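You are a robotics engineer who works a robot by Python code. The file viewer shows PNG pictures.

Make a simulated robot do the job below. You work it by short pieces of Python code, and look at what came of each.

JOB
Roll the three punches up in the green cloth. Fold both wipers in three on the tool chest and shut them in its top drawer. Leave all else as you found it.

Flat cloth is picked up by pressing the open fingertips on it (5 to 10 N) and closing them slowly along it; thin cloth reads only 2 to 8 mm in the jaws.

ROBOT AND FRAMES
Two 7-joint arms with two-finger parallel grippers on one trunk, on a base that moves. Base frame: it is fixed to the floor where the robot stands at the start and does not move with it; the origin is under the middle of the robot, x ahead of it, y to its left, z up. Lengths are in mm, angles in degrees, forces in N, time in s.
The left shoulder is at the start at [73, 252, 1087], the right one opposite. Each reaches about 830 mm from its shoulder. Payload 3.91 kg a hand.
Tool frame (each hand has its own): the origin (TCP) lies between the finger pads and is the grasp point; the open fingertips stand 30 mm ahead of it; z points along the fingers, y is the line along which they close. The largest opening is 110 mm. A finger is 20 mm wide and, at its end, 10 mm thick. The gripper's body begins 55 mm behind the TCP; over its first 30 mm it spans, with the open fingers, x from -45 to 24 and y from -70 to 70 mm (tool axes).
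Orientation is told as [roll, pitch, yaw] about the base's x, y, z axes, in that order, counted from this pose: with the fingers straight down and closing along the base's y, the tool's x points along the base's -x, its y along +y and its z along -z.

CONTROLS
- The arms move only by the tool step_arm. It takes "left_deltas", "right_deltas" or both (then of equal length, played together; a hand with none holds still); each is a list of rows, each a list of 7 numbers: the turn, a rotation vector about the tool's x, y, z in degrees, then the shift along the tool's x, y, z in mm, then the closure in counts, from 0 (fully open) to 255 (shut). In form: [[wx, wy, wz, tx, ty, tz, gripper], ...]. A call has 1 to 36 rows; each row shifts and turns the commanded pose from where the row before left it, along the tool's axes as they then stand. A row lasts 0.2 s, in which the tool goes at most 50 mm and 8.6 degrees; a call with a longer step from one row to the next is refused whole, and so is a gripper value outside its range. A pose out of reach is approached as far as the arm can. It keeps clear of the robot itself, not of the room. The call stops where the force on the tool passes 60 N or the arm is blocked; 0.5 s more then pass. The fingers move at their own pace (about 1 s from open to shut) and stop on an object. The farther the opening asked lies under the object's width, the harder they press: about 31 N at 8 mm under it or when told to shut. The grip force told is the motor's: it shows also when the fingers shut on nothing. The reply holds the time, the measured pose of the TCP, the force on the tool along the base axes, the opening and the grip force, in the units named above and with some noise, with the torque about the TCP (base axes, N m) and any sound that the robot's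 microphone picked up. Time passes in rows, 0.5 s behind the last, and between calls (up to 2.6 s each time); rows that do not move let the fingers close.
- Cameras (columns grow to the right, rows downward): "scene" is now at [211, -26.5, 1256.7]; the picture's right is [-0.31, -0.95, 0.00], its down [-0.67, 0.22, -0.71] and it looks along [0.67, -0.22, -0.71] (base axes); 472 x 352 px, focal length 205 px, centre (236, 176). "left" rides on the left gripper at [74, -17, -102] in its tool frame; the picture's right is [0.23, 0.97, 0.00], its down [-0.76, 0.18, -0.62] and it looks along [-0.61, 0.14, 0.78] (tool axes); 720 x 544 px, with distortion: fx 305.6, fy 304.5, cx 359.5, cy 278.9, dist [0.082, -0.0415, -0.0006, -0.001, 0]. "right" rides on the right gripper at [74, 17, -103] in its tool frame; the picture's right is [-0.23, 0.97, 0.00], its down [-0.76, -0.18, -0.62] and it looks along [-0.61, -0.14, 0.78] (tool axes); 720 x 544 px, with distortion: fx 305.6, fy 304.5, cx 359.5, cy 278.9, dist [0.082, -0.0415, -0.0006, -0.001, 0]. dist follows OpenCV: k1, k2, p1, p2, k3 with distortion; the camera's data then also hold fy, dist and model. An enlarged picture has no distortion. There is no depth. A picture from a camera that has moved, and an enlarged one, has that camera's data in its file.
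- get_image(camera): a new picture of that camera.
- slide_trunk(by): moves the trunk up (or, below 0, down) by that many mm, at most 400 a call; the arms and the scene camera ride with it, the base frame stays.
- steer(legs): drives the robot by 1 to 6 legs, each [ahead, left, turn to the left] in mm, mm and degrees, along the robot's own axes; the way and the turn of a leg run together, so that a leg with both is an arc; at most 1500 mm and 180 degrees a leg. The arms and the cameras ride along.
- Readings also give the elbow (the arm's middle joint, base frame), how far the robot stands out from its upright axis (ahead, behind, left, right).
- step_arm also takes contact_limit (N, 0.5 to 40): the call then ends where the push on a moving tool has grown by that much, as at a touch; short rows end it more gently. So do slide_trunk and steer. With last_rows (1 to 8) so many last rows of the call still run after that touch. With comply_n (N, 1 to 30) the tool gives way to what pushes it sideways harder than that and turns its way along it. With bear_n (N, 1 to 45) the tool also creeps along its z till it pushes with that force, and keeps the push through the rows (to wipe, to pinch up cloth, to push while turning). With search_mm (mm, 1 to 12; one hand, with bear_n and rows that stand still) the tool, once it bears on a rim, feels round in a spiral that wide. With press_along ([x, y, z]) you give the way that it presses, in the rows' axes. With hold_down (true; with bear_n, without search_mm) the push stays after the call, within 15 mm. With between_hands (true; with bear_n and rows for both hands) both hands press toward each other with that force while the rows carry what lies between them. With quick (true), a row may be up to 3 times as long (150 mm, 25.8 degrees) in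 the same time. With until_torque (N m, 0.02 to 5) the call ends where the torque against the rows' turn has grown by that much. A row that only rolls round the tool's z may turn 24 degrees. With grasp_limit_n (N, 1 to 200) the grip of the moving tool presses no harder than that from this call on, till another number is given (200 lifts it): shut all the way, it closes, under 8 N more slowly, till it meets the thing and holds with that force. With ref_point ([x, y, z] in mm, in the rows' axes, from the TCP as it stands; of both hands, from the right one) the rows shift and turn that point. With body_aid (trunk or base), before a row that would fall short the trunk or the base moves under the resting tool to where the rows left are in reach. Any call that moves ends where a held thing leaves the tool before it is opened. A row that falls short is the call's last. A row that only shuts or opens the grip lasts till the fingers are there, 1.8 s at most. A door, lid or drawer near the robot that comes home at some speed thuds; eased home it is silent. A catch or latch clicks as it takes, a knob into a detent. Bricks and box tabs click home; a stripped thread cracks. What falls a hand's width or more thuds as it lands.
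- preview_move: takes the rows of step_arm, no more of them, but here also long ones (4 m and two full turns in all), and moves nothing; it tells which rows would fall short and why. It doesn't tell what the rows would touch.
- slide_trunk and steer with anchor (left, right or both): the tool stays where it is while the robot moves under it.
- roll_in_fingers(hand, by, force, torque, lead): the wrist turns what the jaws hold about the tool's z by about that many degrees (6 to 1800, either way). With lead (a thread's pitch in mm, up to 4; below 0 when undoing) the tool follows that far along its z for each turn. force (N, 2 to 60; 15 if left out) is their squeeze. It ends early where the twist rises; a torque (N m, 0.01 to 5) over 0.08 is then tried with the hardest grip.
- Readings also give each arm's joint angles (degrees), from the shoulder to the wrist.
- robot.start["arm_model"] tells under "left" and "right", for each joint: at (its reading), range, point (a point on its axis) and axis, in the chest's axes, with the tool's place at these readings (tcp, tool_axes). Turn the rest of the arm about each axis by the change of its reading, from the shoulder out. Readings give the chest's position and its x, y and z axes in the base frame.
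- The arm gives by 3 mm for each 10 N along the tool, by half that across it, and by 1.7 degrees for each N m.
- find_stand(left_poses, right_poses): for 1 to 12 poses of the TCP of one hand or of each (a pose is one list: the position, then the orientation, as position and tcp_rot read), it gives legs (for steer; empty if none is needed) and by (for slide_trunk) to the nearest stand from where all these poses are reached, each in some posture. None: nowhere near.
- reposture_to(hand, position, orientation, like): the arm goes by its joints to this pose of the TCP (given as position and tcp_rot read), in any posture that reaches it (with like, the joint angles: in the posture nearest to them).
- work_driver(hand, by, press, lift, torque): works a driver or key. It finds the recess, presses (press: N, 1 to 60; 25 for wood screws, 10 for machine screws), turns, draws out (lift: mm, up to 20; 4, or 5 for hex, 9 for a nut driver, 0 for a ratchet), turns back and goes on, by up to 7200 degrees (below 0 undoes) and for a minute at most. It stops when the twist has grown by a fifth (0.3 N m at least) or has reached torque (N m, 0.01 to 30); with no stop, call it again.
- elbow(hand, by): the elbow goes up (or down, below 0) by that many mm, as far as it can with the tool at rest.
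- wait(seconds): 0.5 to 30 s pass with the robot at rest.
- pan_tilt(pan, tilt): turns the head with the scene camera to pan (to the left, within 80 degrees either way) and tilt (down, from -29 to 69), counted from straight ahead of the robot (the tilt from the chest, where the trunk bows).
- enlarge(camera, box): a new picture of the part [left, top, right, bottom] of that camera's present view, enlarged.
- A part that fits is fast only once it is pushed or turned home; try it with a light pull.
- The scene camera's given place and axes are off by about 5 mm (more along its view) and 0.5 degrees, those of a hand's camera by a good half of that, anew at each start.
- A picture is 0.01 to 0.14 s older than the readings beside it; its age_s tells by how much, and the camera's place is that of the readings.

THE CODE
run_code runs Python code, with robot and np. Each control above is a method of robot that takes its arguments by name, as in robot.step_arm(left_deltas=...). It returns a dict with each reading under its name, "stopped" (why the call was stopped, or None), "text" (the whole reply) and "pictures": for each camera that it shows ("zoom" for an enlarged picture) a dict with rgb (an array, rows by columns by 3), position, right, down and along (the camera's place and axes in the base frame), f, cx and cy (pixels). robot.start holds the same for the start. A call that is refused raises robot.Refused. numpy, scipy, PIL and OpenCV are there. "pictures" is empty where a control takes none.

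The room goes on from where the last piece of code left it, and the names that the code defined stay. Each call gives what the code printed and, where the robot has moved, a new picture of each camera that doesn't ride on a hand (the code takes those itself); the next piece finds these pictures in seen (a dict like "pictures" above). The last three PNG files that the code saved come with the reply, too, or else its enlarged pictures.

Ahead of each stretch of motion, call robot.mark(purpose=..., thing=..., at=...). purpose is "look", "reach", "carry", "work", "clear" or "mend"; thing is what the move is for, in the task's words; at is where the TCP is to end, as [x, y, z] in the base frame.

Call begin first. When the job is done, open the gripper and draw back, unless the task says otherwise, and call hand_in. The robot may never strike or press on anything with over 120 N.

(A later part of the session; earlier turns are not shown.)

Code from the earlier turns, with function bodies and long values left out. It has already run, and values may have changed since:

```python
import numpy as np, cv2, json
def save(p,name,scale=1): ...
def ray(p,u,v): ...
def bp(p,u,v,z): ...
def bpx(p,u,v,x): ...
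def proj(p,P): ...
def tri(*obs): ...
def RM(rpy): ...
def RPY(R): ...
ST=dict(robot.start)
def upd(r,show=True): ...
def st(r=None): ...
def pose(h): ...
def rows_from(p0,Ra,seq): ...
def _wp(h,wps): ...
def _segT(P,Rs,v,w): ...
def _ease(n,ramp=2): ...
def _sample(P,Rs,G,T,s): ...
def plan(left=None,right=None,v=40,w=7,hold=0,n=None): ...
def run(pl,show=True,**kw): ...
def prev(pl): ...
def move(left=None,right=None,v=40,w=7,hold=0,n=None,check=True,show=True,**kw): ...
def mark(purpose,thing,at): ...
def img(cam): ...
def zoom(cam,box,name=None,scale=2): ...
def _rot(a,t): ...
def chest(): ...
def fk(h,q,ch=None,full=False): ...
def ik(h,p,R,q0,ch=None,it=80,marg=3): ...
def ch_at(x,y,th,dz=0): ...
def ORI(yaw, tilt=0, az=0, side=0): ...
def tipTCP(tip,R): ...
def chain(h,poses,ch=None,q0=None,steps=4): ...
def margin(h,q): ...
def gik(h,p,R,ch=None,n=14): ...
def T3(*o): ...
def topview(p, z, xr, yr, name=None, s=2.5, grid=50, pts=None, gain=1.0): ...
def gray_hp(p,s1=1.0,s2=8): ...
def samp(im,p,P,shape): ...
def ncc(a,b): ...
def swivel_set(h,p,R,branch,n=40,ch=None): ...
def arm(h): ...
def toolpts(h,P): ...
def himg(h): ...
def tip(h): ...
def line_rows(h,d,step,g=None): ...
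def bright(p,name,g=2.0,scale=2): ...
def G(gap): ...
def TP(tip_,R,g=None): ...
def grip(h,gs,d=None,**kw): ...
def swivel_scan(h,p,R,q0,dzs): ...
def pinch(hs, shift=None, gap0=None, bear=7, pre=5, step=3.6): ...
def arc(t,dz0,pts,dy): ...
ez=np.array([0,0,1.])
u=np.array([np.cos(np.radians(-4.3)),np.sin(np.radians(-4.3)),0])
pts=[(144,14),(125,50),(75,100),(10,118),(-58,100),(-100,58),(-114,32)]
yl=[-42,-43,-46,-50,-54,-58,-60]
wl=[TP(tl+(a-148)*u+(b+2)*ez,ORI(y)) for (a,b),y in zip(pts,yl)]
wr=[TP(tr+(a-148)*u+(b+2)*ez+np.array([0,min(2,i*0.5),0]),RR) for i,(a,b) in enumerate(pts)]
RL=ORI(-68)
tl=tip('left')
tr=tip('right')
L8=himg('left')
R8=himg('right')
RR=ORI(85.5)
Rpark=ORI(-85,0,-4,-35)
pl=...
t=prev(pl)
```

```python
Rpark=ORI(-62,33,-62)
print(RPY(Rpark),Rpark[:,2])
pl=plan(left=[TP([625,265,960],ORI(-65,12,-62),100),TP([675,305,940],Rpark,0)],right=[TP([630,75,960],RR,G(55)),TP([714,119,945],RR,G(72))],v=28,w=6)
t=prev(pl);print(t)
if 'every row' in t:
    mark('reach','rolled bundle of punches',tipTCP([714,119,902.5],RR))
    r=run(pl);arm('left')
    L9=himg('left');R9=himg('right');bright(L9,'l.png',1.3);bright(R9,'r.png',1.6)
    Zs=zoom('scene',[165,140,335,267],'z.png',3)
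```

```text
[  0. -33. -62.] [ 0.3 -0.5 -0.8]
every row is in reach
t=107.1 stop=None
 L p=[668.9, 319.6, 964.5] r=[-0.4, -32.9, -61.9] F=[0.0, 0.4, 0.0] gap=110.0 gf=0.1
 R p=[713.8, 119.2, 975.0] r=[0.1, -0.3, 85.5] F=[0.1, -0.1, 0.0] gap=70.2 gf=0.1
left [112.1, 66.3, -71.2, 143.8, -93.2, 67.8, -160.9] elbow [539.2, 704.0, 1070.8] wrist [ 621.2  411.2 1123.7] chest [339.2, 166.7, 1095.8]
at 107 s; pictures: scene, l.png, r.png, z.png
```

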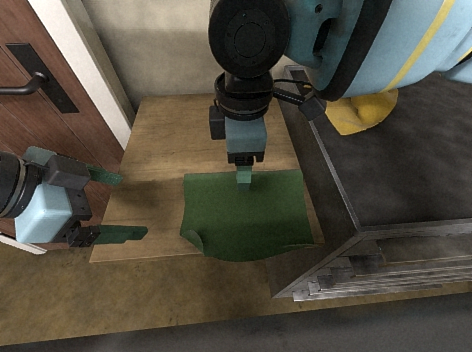

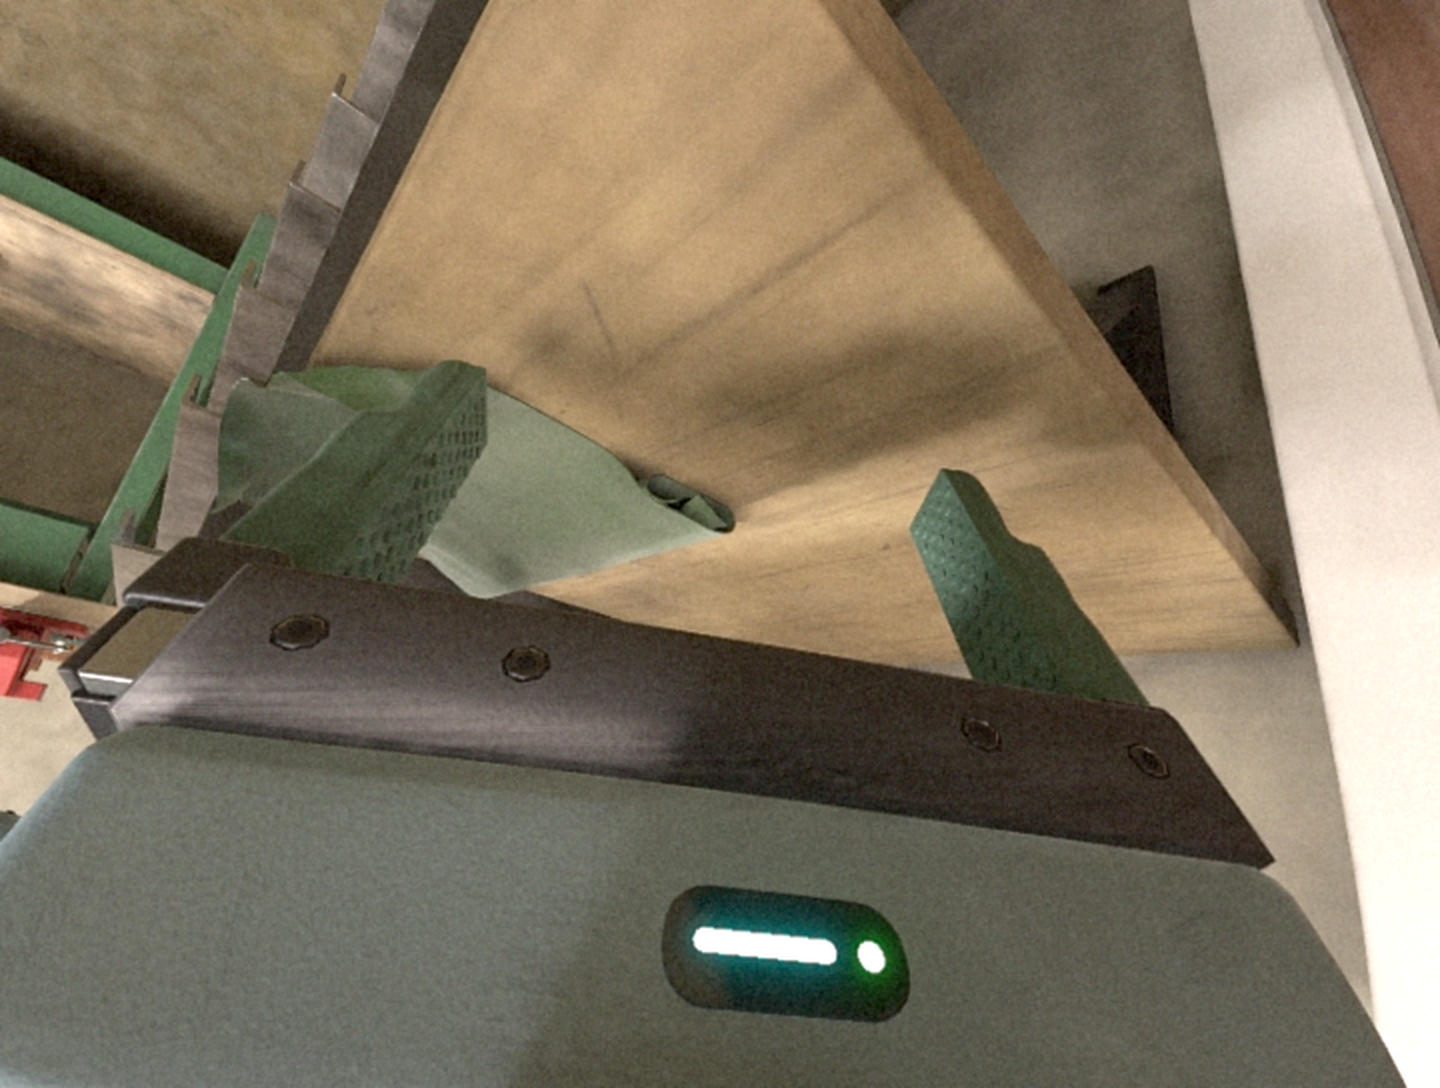

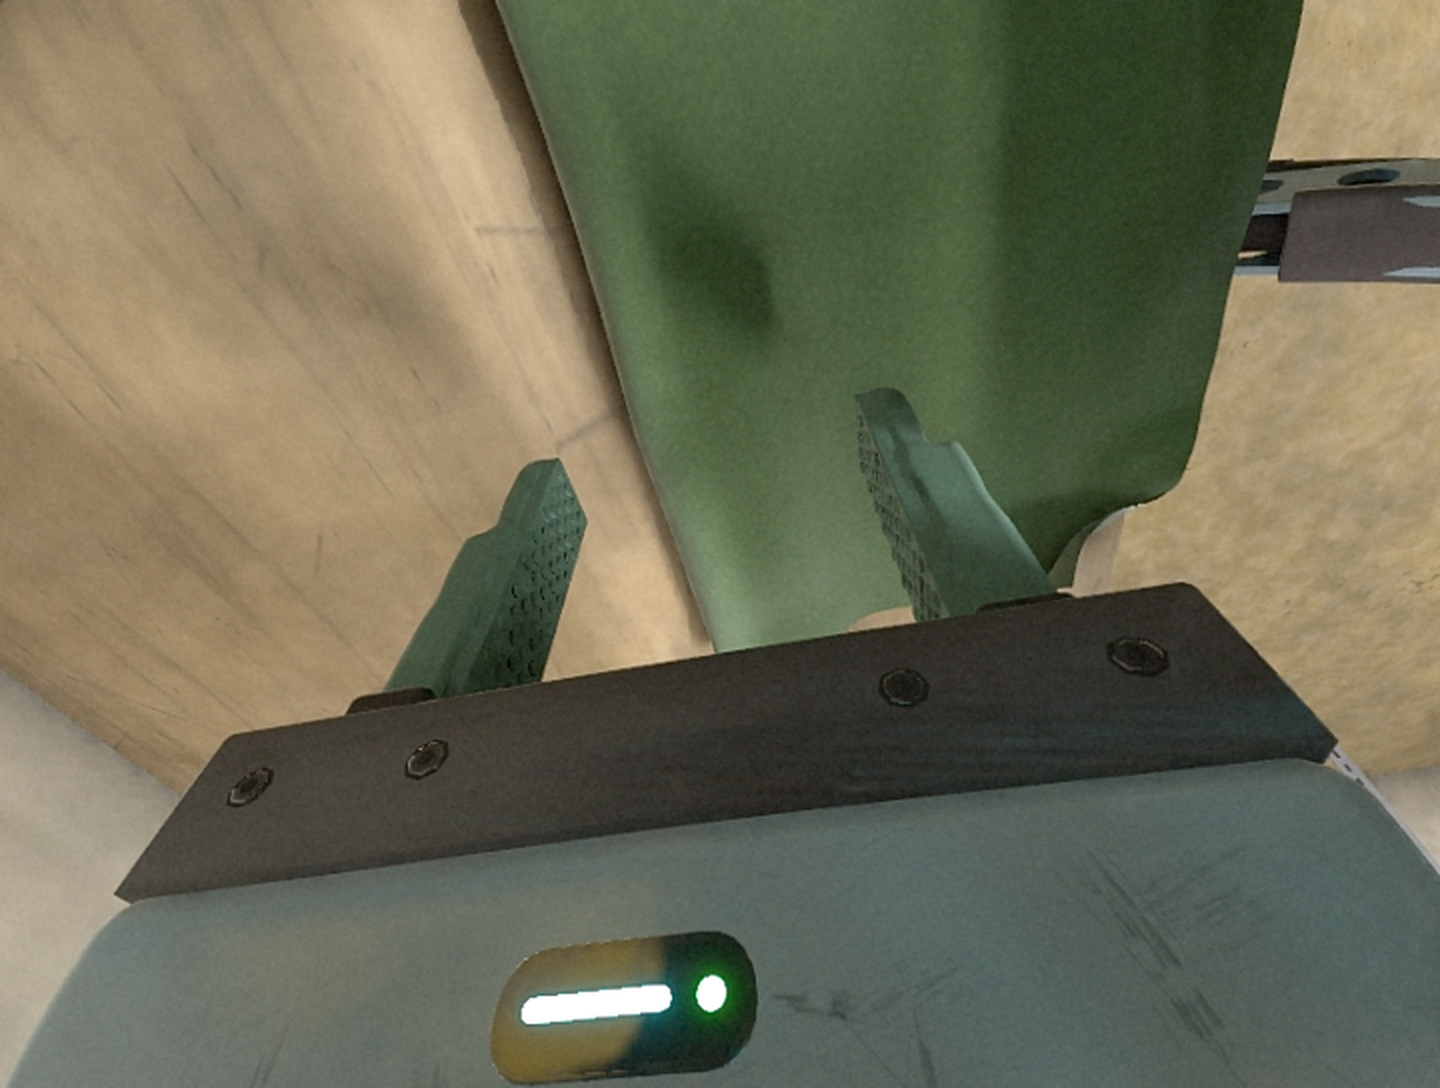

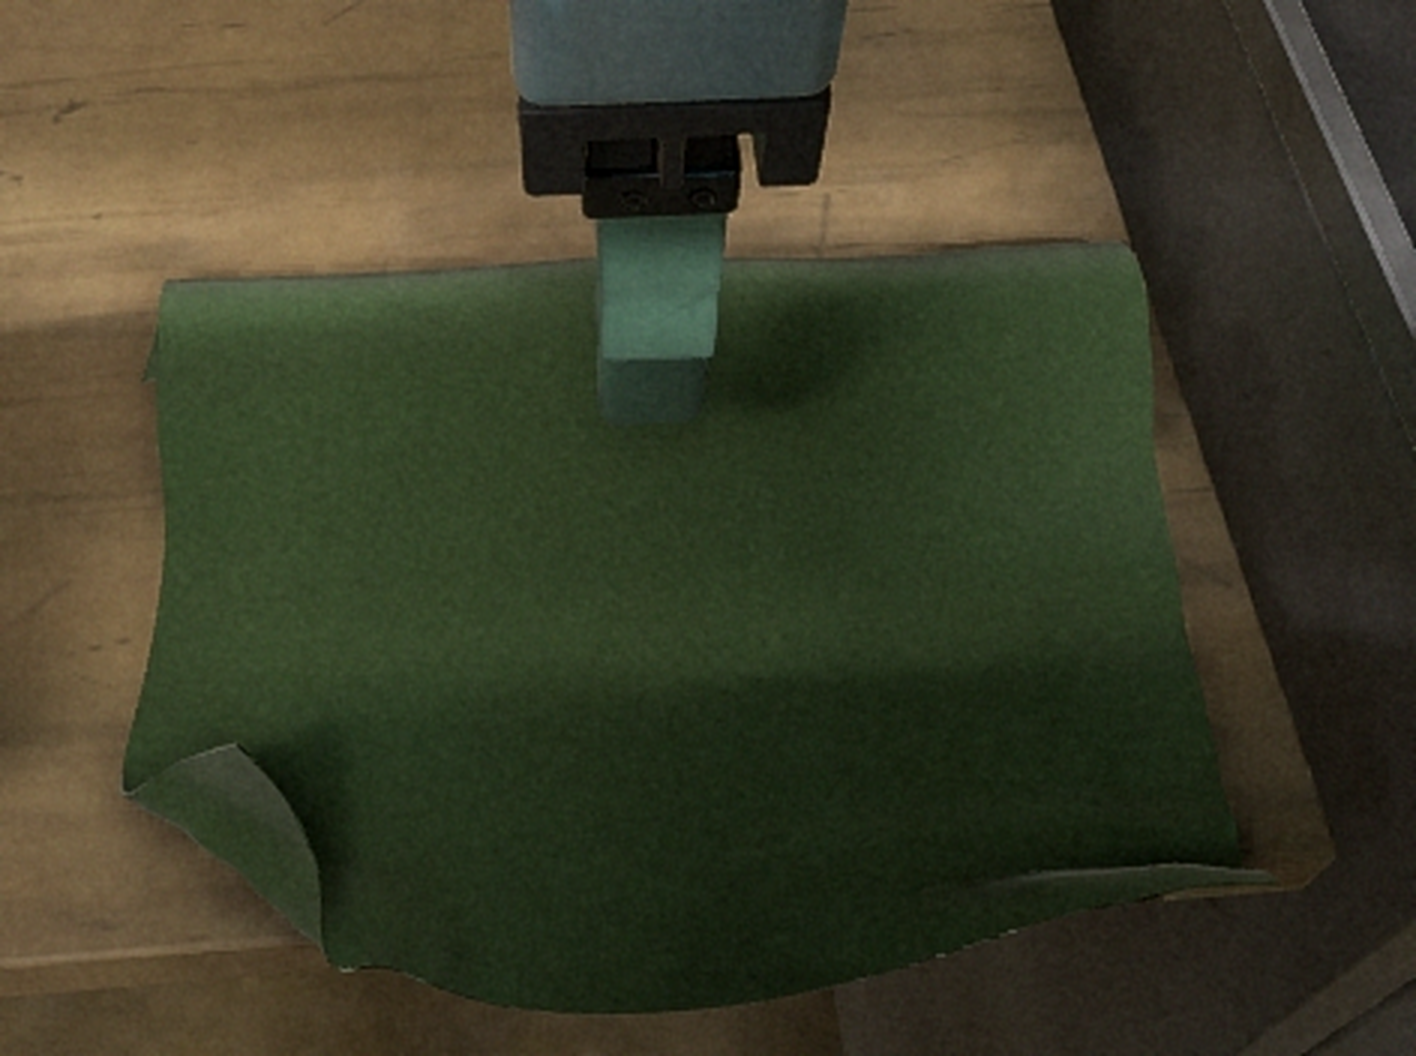

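```python
print('front',bp(R9,627/2,405/2,912),bp(R9,570/2,215/2,912))
Zh=zoom('left',[290,215,400,298]);bright(Zh,'l0.png',1.3)
r=move(right=[TP([713,119,912],RR)],v=14,show=False)
r=run({'right_deltas':line_rows('right',[0,0,-9.8],2)},contact_limit=4);print(tip('right'))
if not r['stopped']:
    gs=[G(g) for g in(64,58,52,46)]
    rows=[[0,0,0,0.03*(-1)**i,0,0,g] for i,g in enumerate(gs)]+[[0,0,0,0,0,0,255]]
    r=run({'right_deltas':rows},grasp_limit_n=20)
R9=himg('right');bright(R9,'r.png',1.6)
Zh=zoom('left',[250,200,410,320]);bright(Zh,'l.png',1.3)
```

```text
front [736.2 110.8 912. ] [730.7  63.2 912. ]
t=109.9 stop=None
 L p=[668.8, 319.5, 964.5] r=[-0.4, -32.9, -61.9] F=[0.1, 0.4, -0.4] gap=110.0 gf=0.1
 R p=[713.2, 119.6, 932.1] r=[0.1, 0.2, 85.5] F=[0.1, -0.3, -0.1] gap=70.2 gf=0.1
[713.1 119.5 902.1]
t=112.1 stop=None
 L p=[668.7, 319.5, 964.6] r=[-0.4, -32.9, -61.9] F=[-0.2, 0.7, -0.3] gap=110.0 gf=0.1
 R p=[713.4, 119.6, 932.5] r=[0.0, 0.2, 85.5] F=[0.8, -0.2, 2.4] gap=42.6 gf=18.2
at 112 s; pictures: scene, l0.png, r.png, l.png
```

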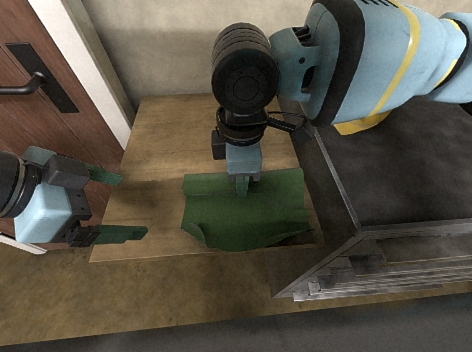

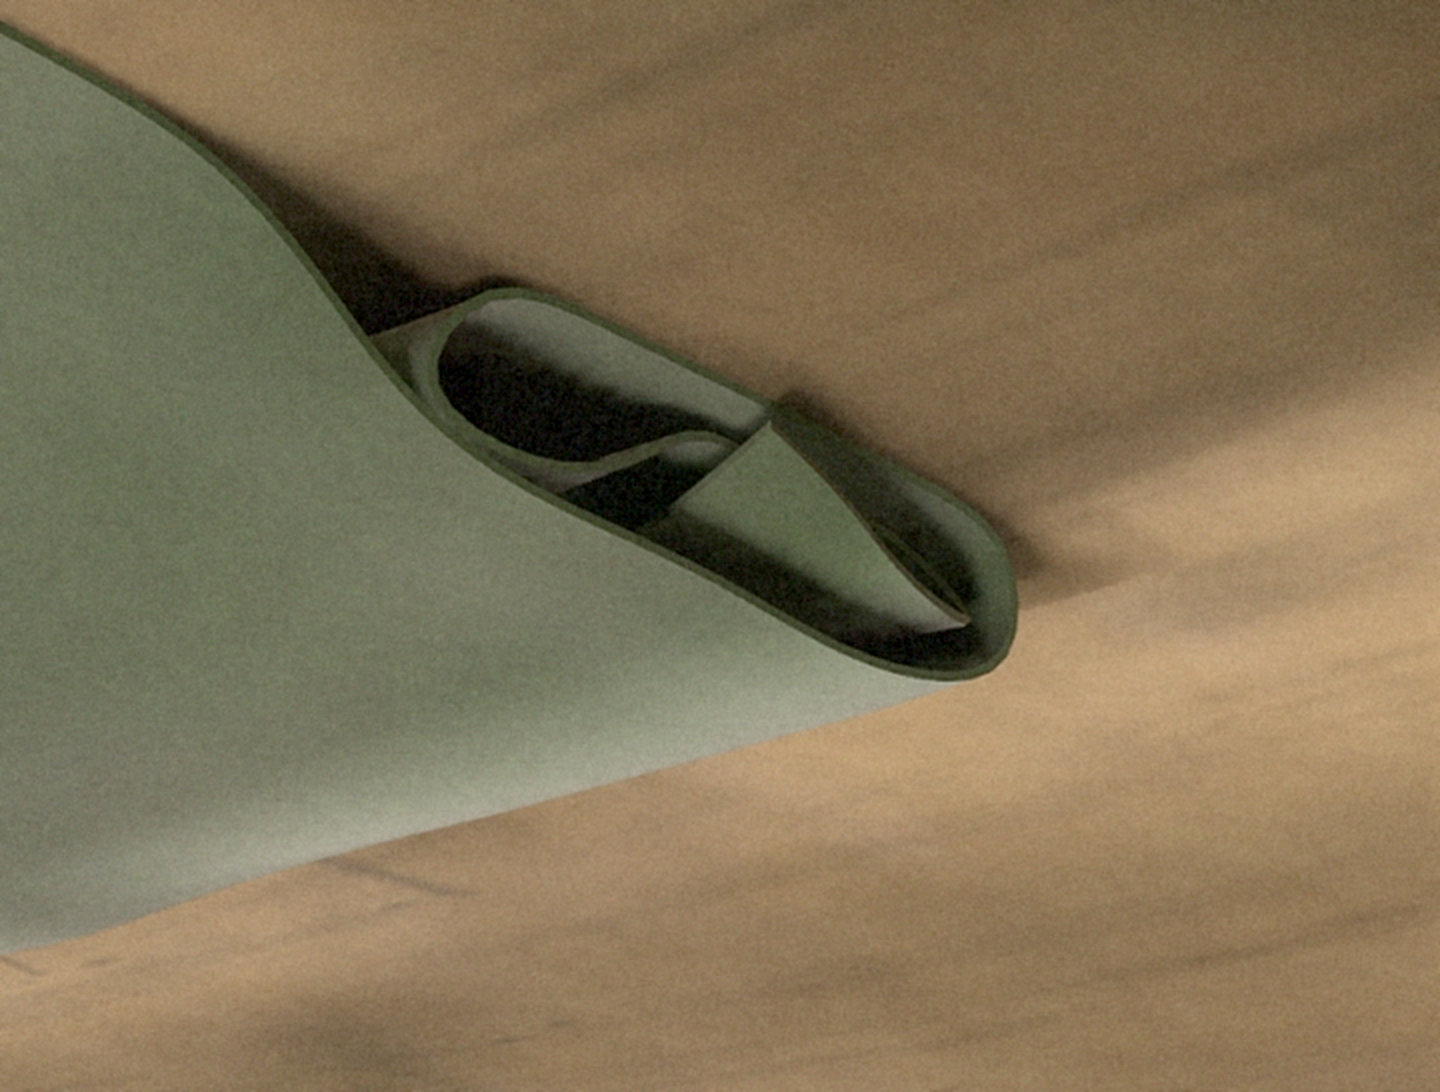

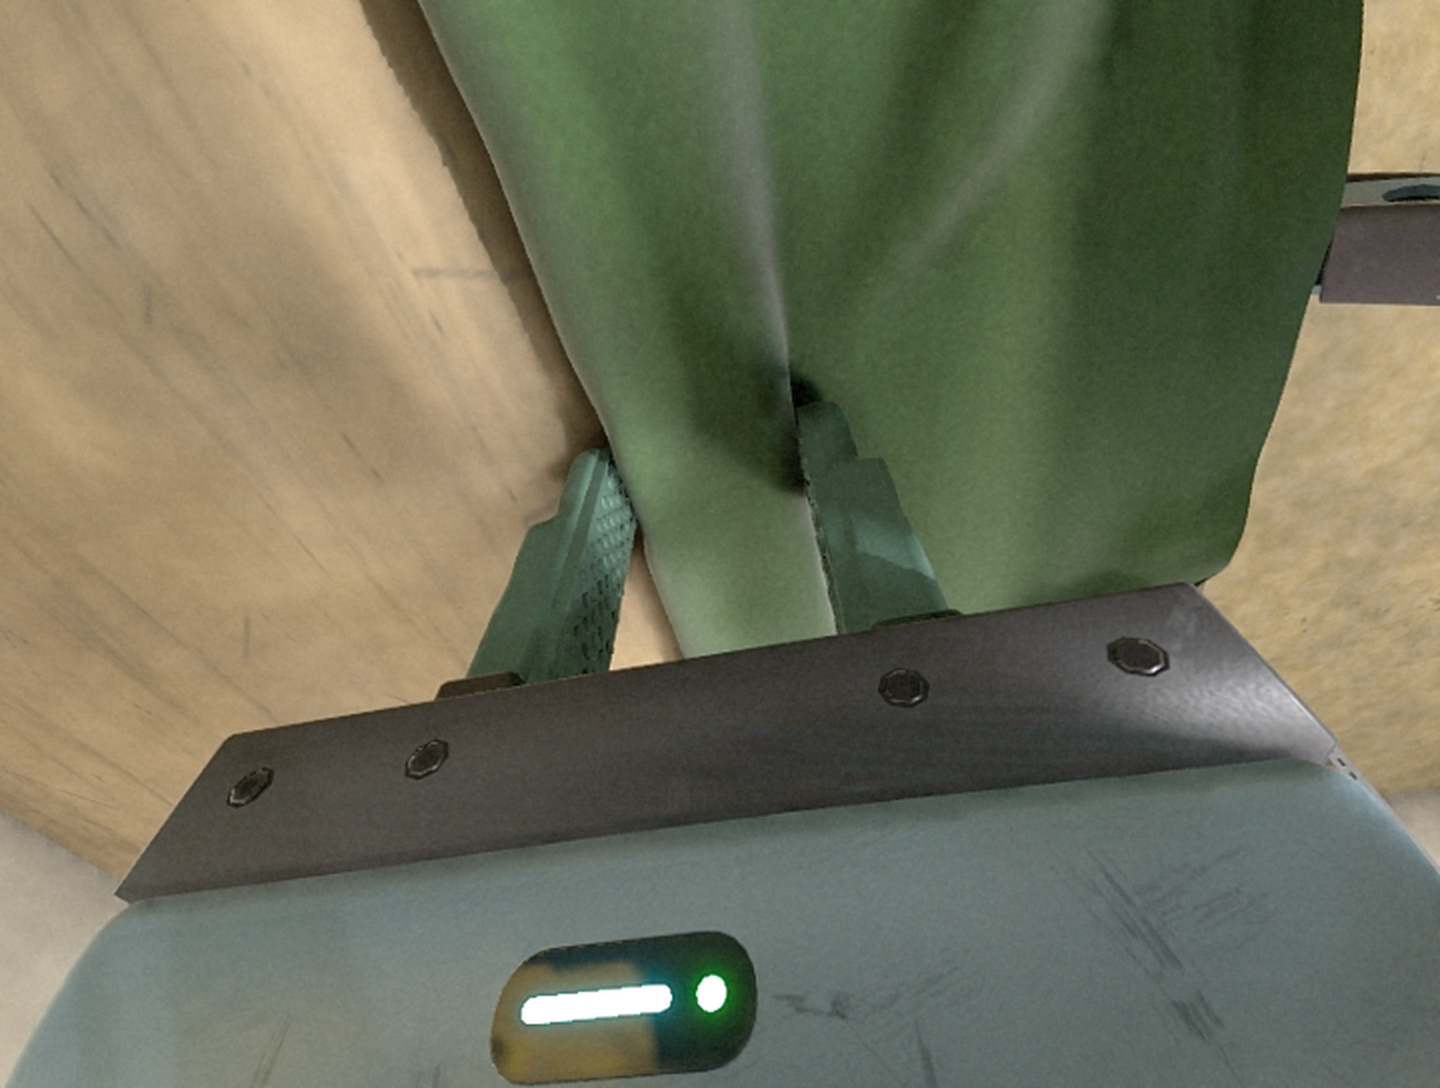

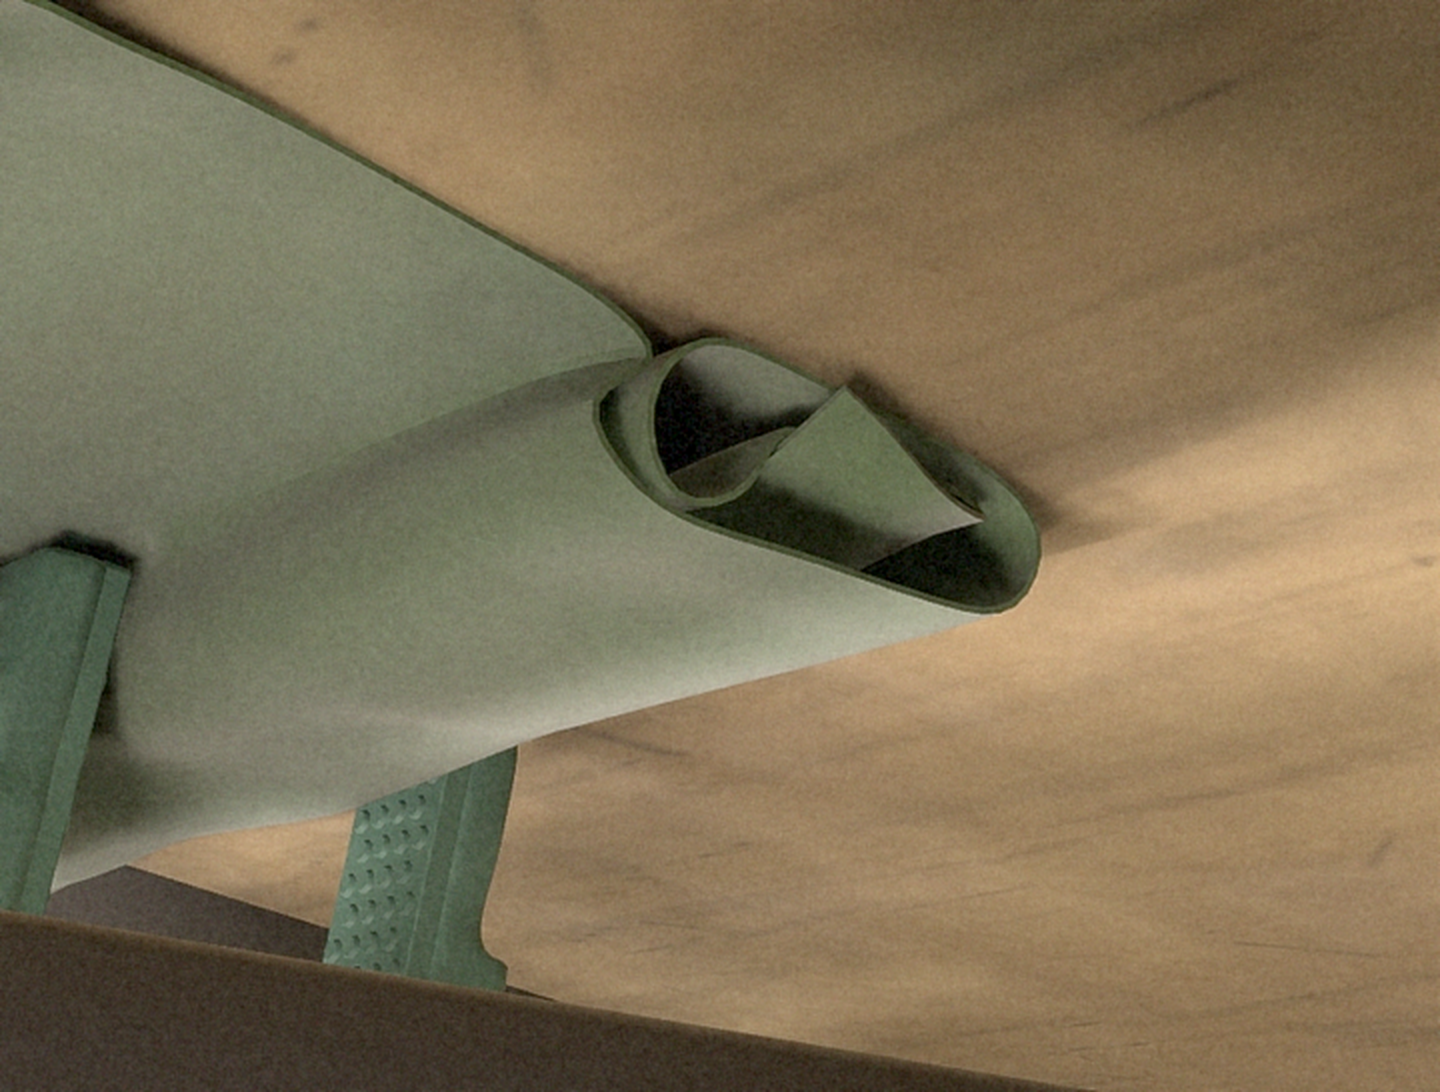

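```python
mark('work','rolled bundle of punches',tipTCP([845,128,1050],RR))
r=move(right=[TP([714,119.6,915],RR)],v=5)
if ST['right_ft_force'][2]<-2.8:
    r=move(right=[TP([750,122,975],RR),TP([810,126,1035],RR),TP([845,128,1052],RR)],v=18)
    arm('right')
Zs=zoom('scene',[130,10,370,190],'z.png',3)
L9=himg('left');bright(L9,'l.png',1.3)
```

```text
t=114.1 stop=None
 L p=[668.8, 319.5, 964.6] r=[-0.4, -32.9, -61.9] F=[0.0, 0.5, -0.2] gap=110.0 gf=0.0
 R p=[713.8, 119.5, 944.5] r=[0.0, 0.1, 85.5] F=[-0.1, 0.1, 3.2] gap=20.0 gf=1.4
at 114 s; pictures: scene, z.png, l.png
```

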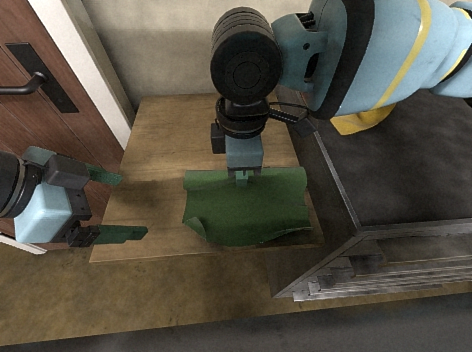

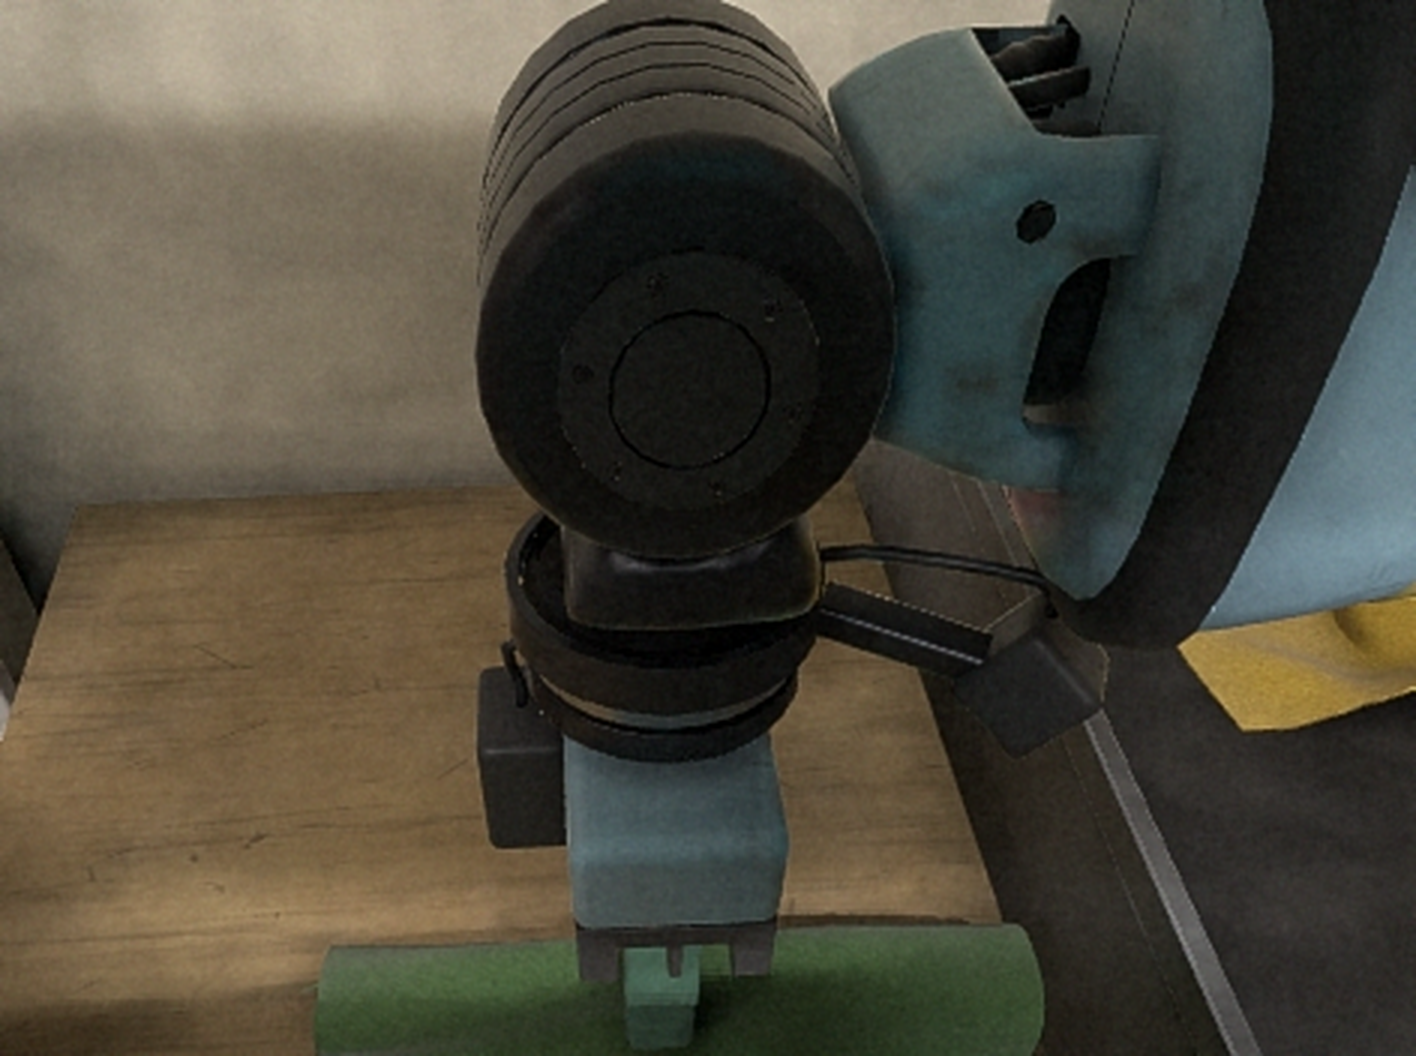

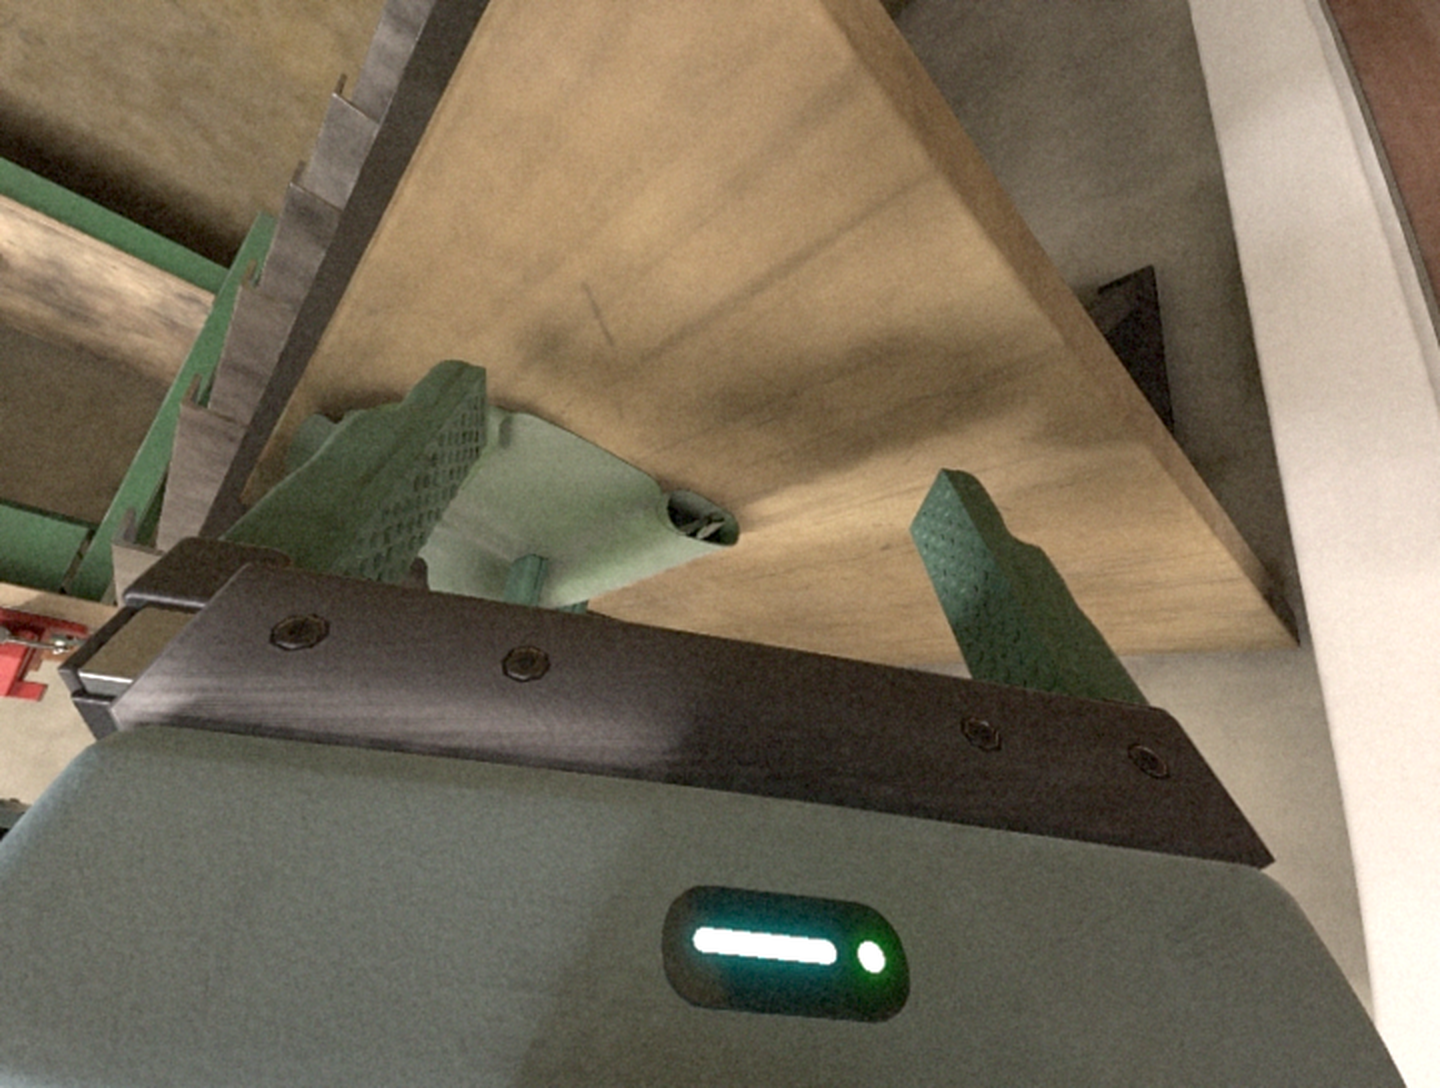

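```python
R9=himg('right');bright(R9,'r.png',1.6)
Zh=zoom('left',[235,200,395,320]);bright(Zh,'l.png',1.3)
Zs=zoom('scene',[165,140,335,267],'z.png',3)
print(r['text'])
```

```text
time_s: 114.1
left_position: [668.8, 319.5, 964.6]
left_tcp_rot: [-0.4, -32.9, -61.9]
left_ft_force: [0.0, 0.5, -0.2]
left_torque: [-0.07, -0.01, -0.03]
left_finger_gap: 110.0
left_grasp_force: 0.0
left_joint angles: [111.6, 66.2, -70.4, 143.8, -93.2, 68.2, -160.9]
left_elbow: [539.0, 704.0, 1070.1]
right_position: [713.8, 119.5, 944.5]
right_tcp_rot: [0.0, 0.1, 85.5]
right_ft_force: [-0.1, 0.1, 3.2]
right_torque: [-0.02, 0.04, -0.01]
right_finger_gap: 20.0
right_grasp_force: 1.4
right_joint angles: [129.6, 19.9, -91.0, 108.2, 98.4, -89.4, 0.2]
right_elbow: [660.9, -183.9, 1133.9]
right joints allow a turn about the tool's z of: [190.0, -170.0]
trunk travel left (down, up): [-350.0, 164.0]
robot x, y, heading: [284.7, 170.5, -2.5]
stands out: [490.0, 310.0, 610.0, 390.0]
chest position: [339.3, 166.7, 1095.3]
chest axes: [[0.8582, -0.0368, -0.512], [0.0428, 0.9991, 0.0], [0.5115, -0.0219, 0.859]]
head pan, tilt: [-4.9, 53.9]
at 114 s; pictures: r.png, l.png, z.png
```

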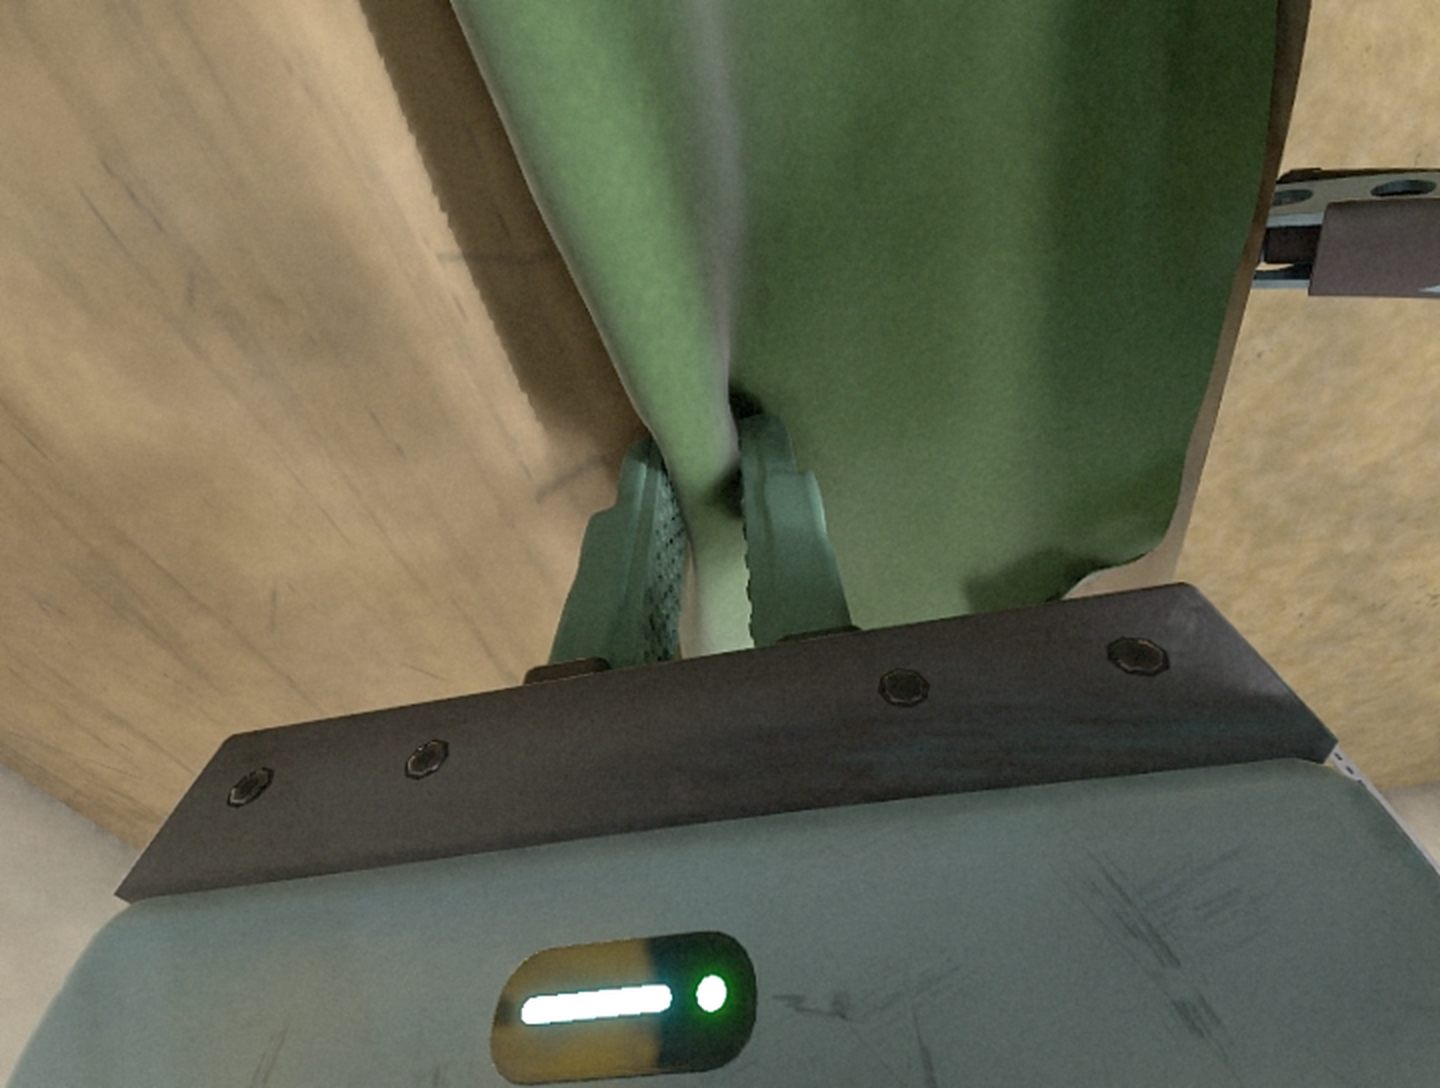

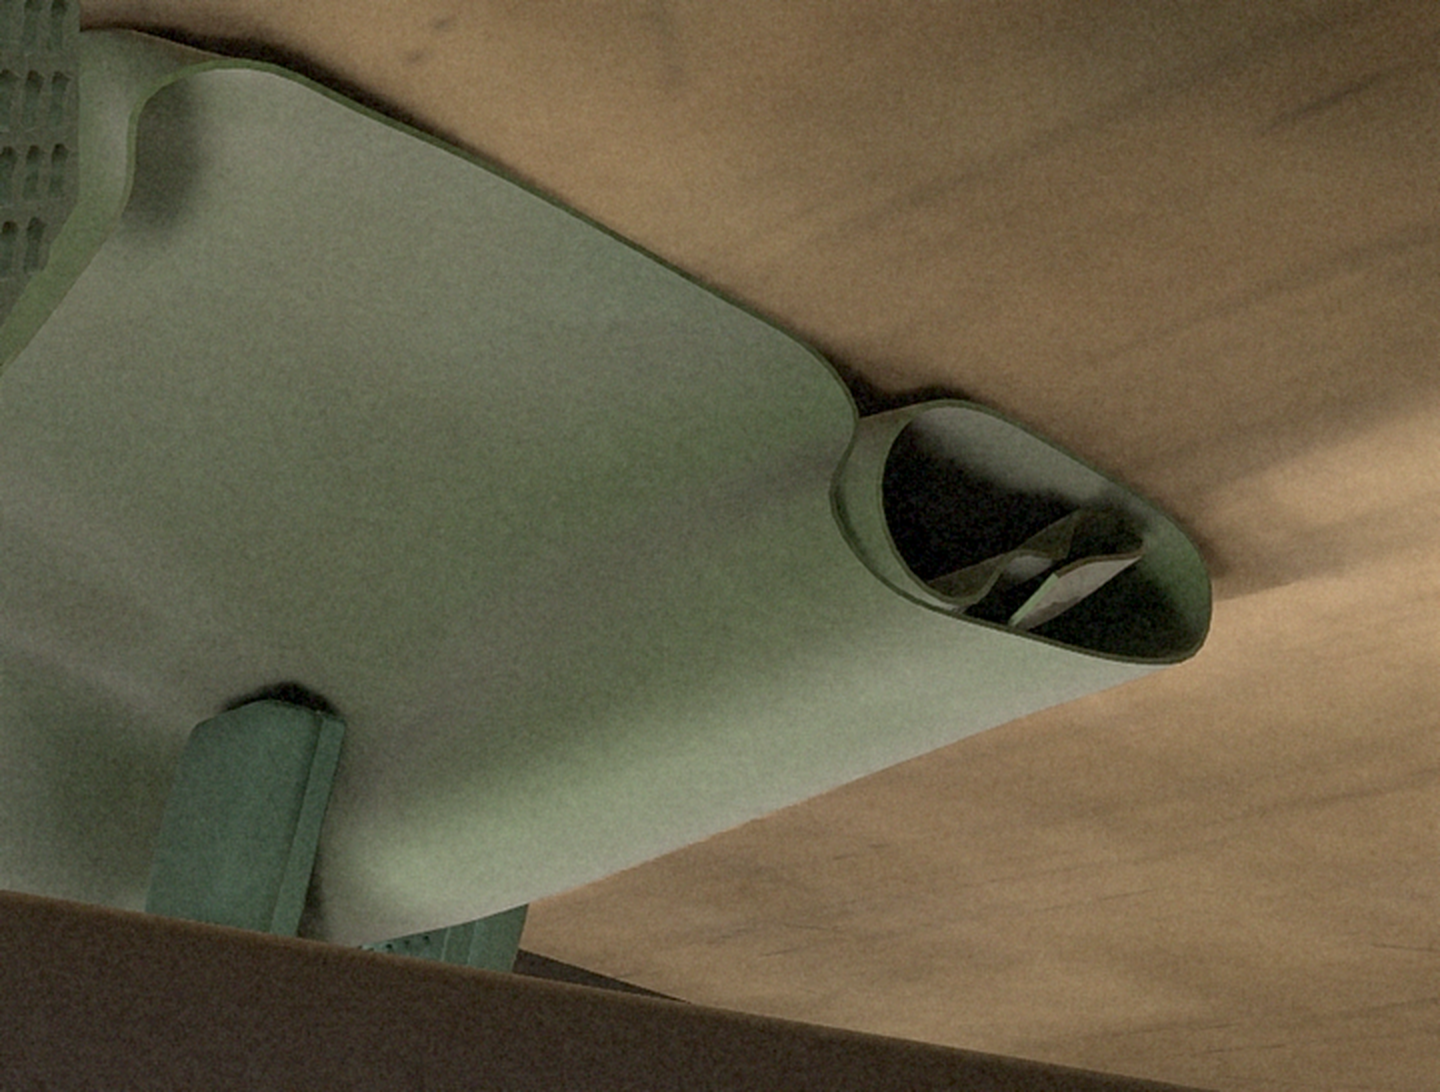

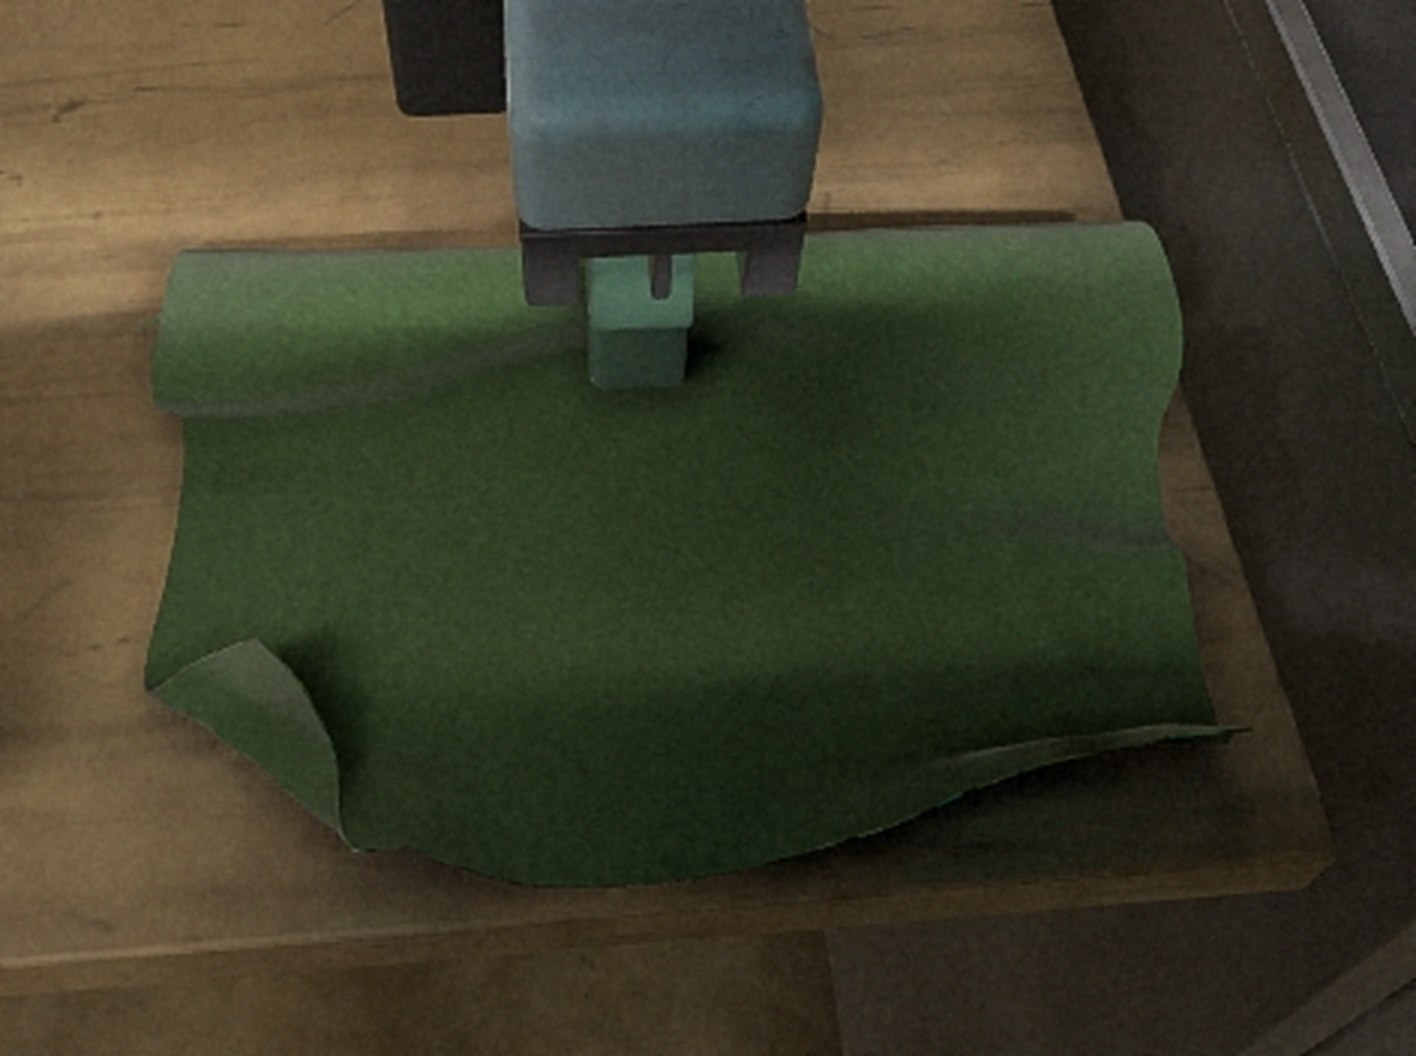

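```python
mark('mend','rolled bundle of punches',tipTCP([690,121,940],RR))
t=tip('right')
r=move(right=[TP(t+[0,0,1],RR,G(34)),TP(t+[0,0,20],RR,G(34)),TP([695,121,945],RR,G(23))],v=10,grasp_limit_n=200)
R9=himg('right');bright(R9,'r.png',1.6)
Zh=zoom('left',[235,200,395,320]);bright(Zh,'l.png',1.3)
Zs=zoom('scene',[165,140,335,267],'z.png',3)
```

```text
t=116.2 stop=None
 L p=[668.8, 319.5, 964.6] r=[-0.4, -32.9, -61.9] F=[-0.1, 0.9, -0.1] gap=110.0 gf=0.1
 R p=[694.6, 120.7, 974.6] r=[-0.2, 0.1, 85.5] F=[0.4, -0.1, 0.2] gap=23.4 gf=0.1
at 116 s; pictures: scene, r.png, l.png, z.png
```

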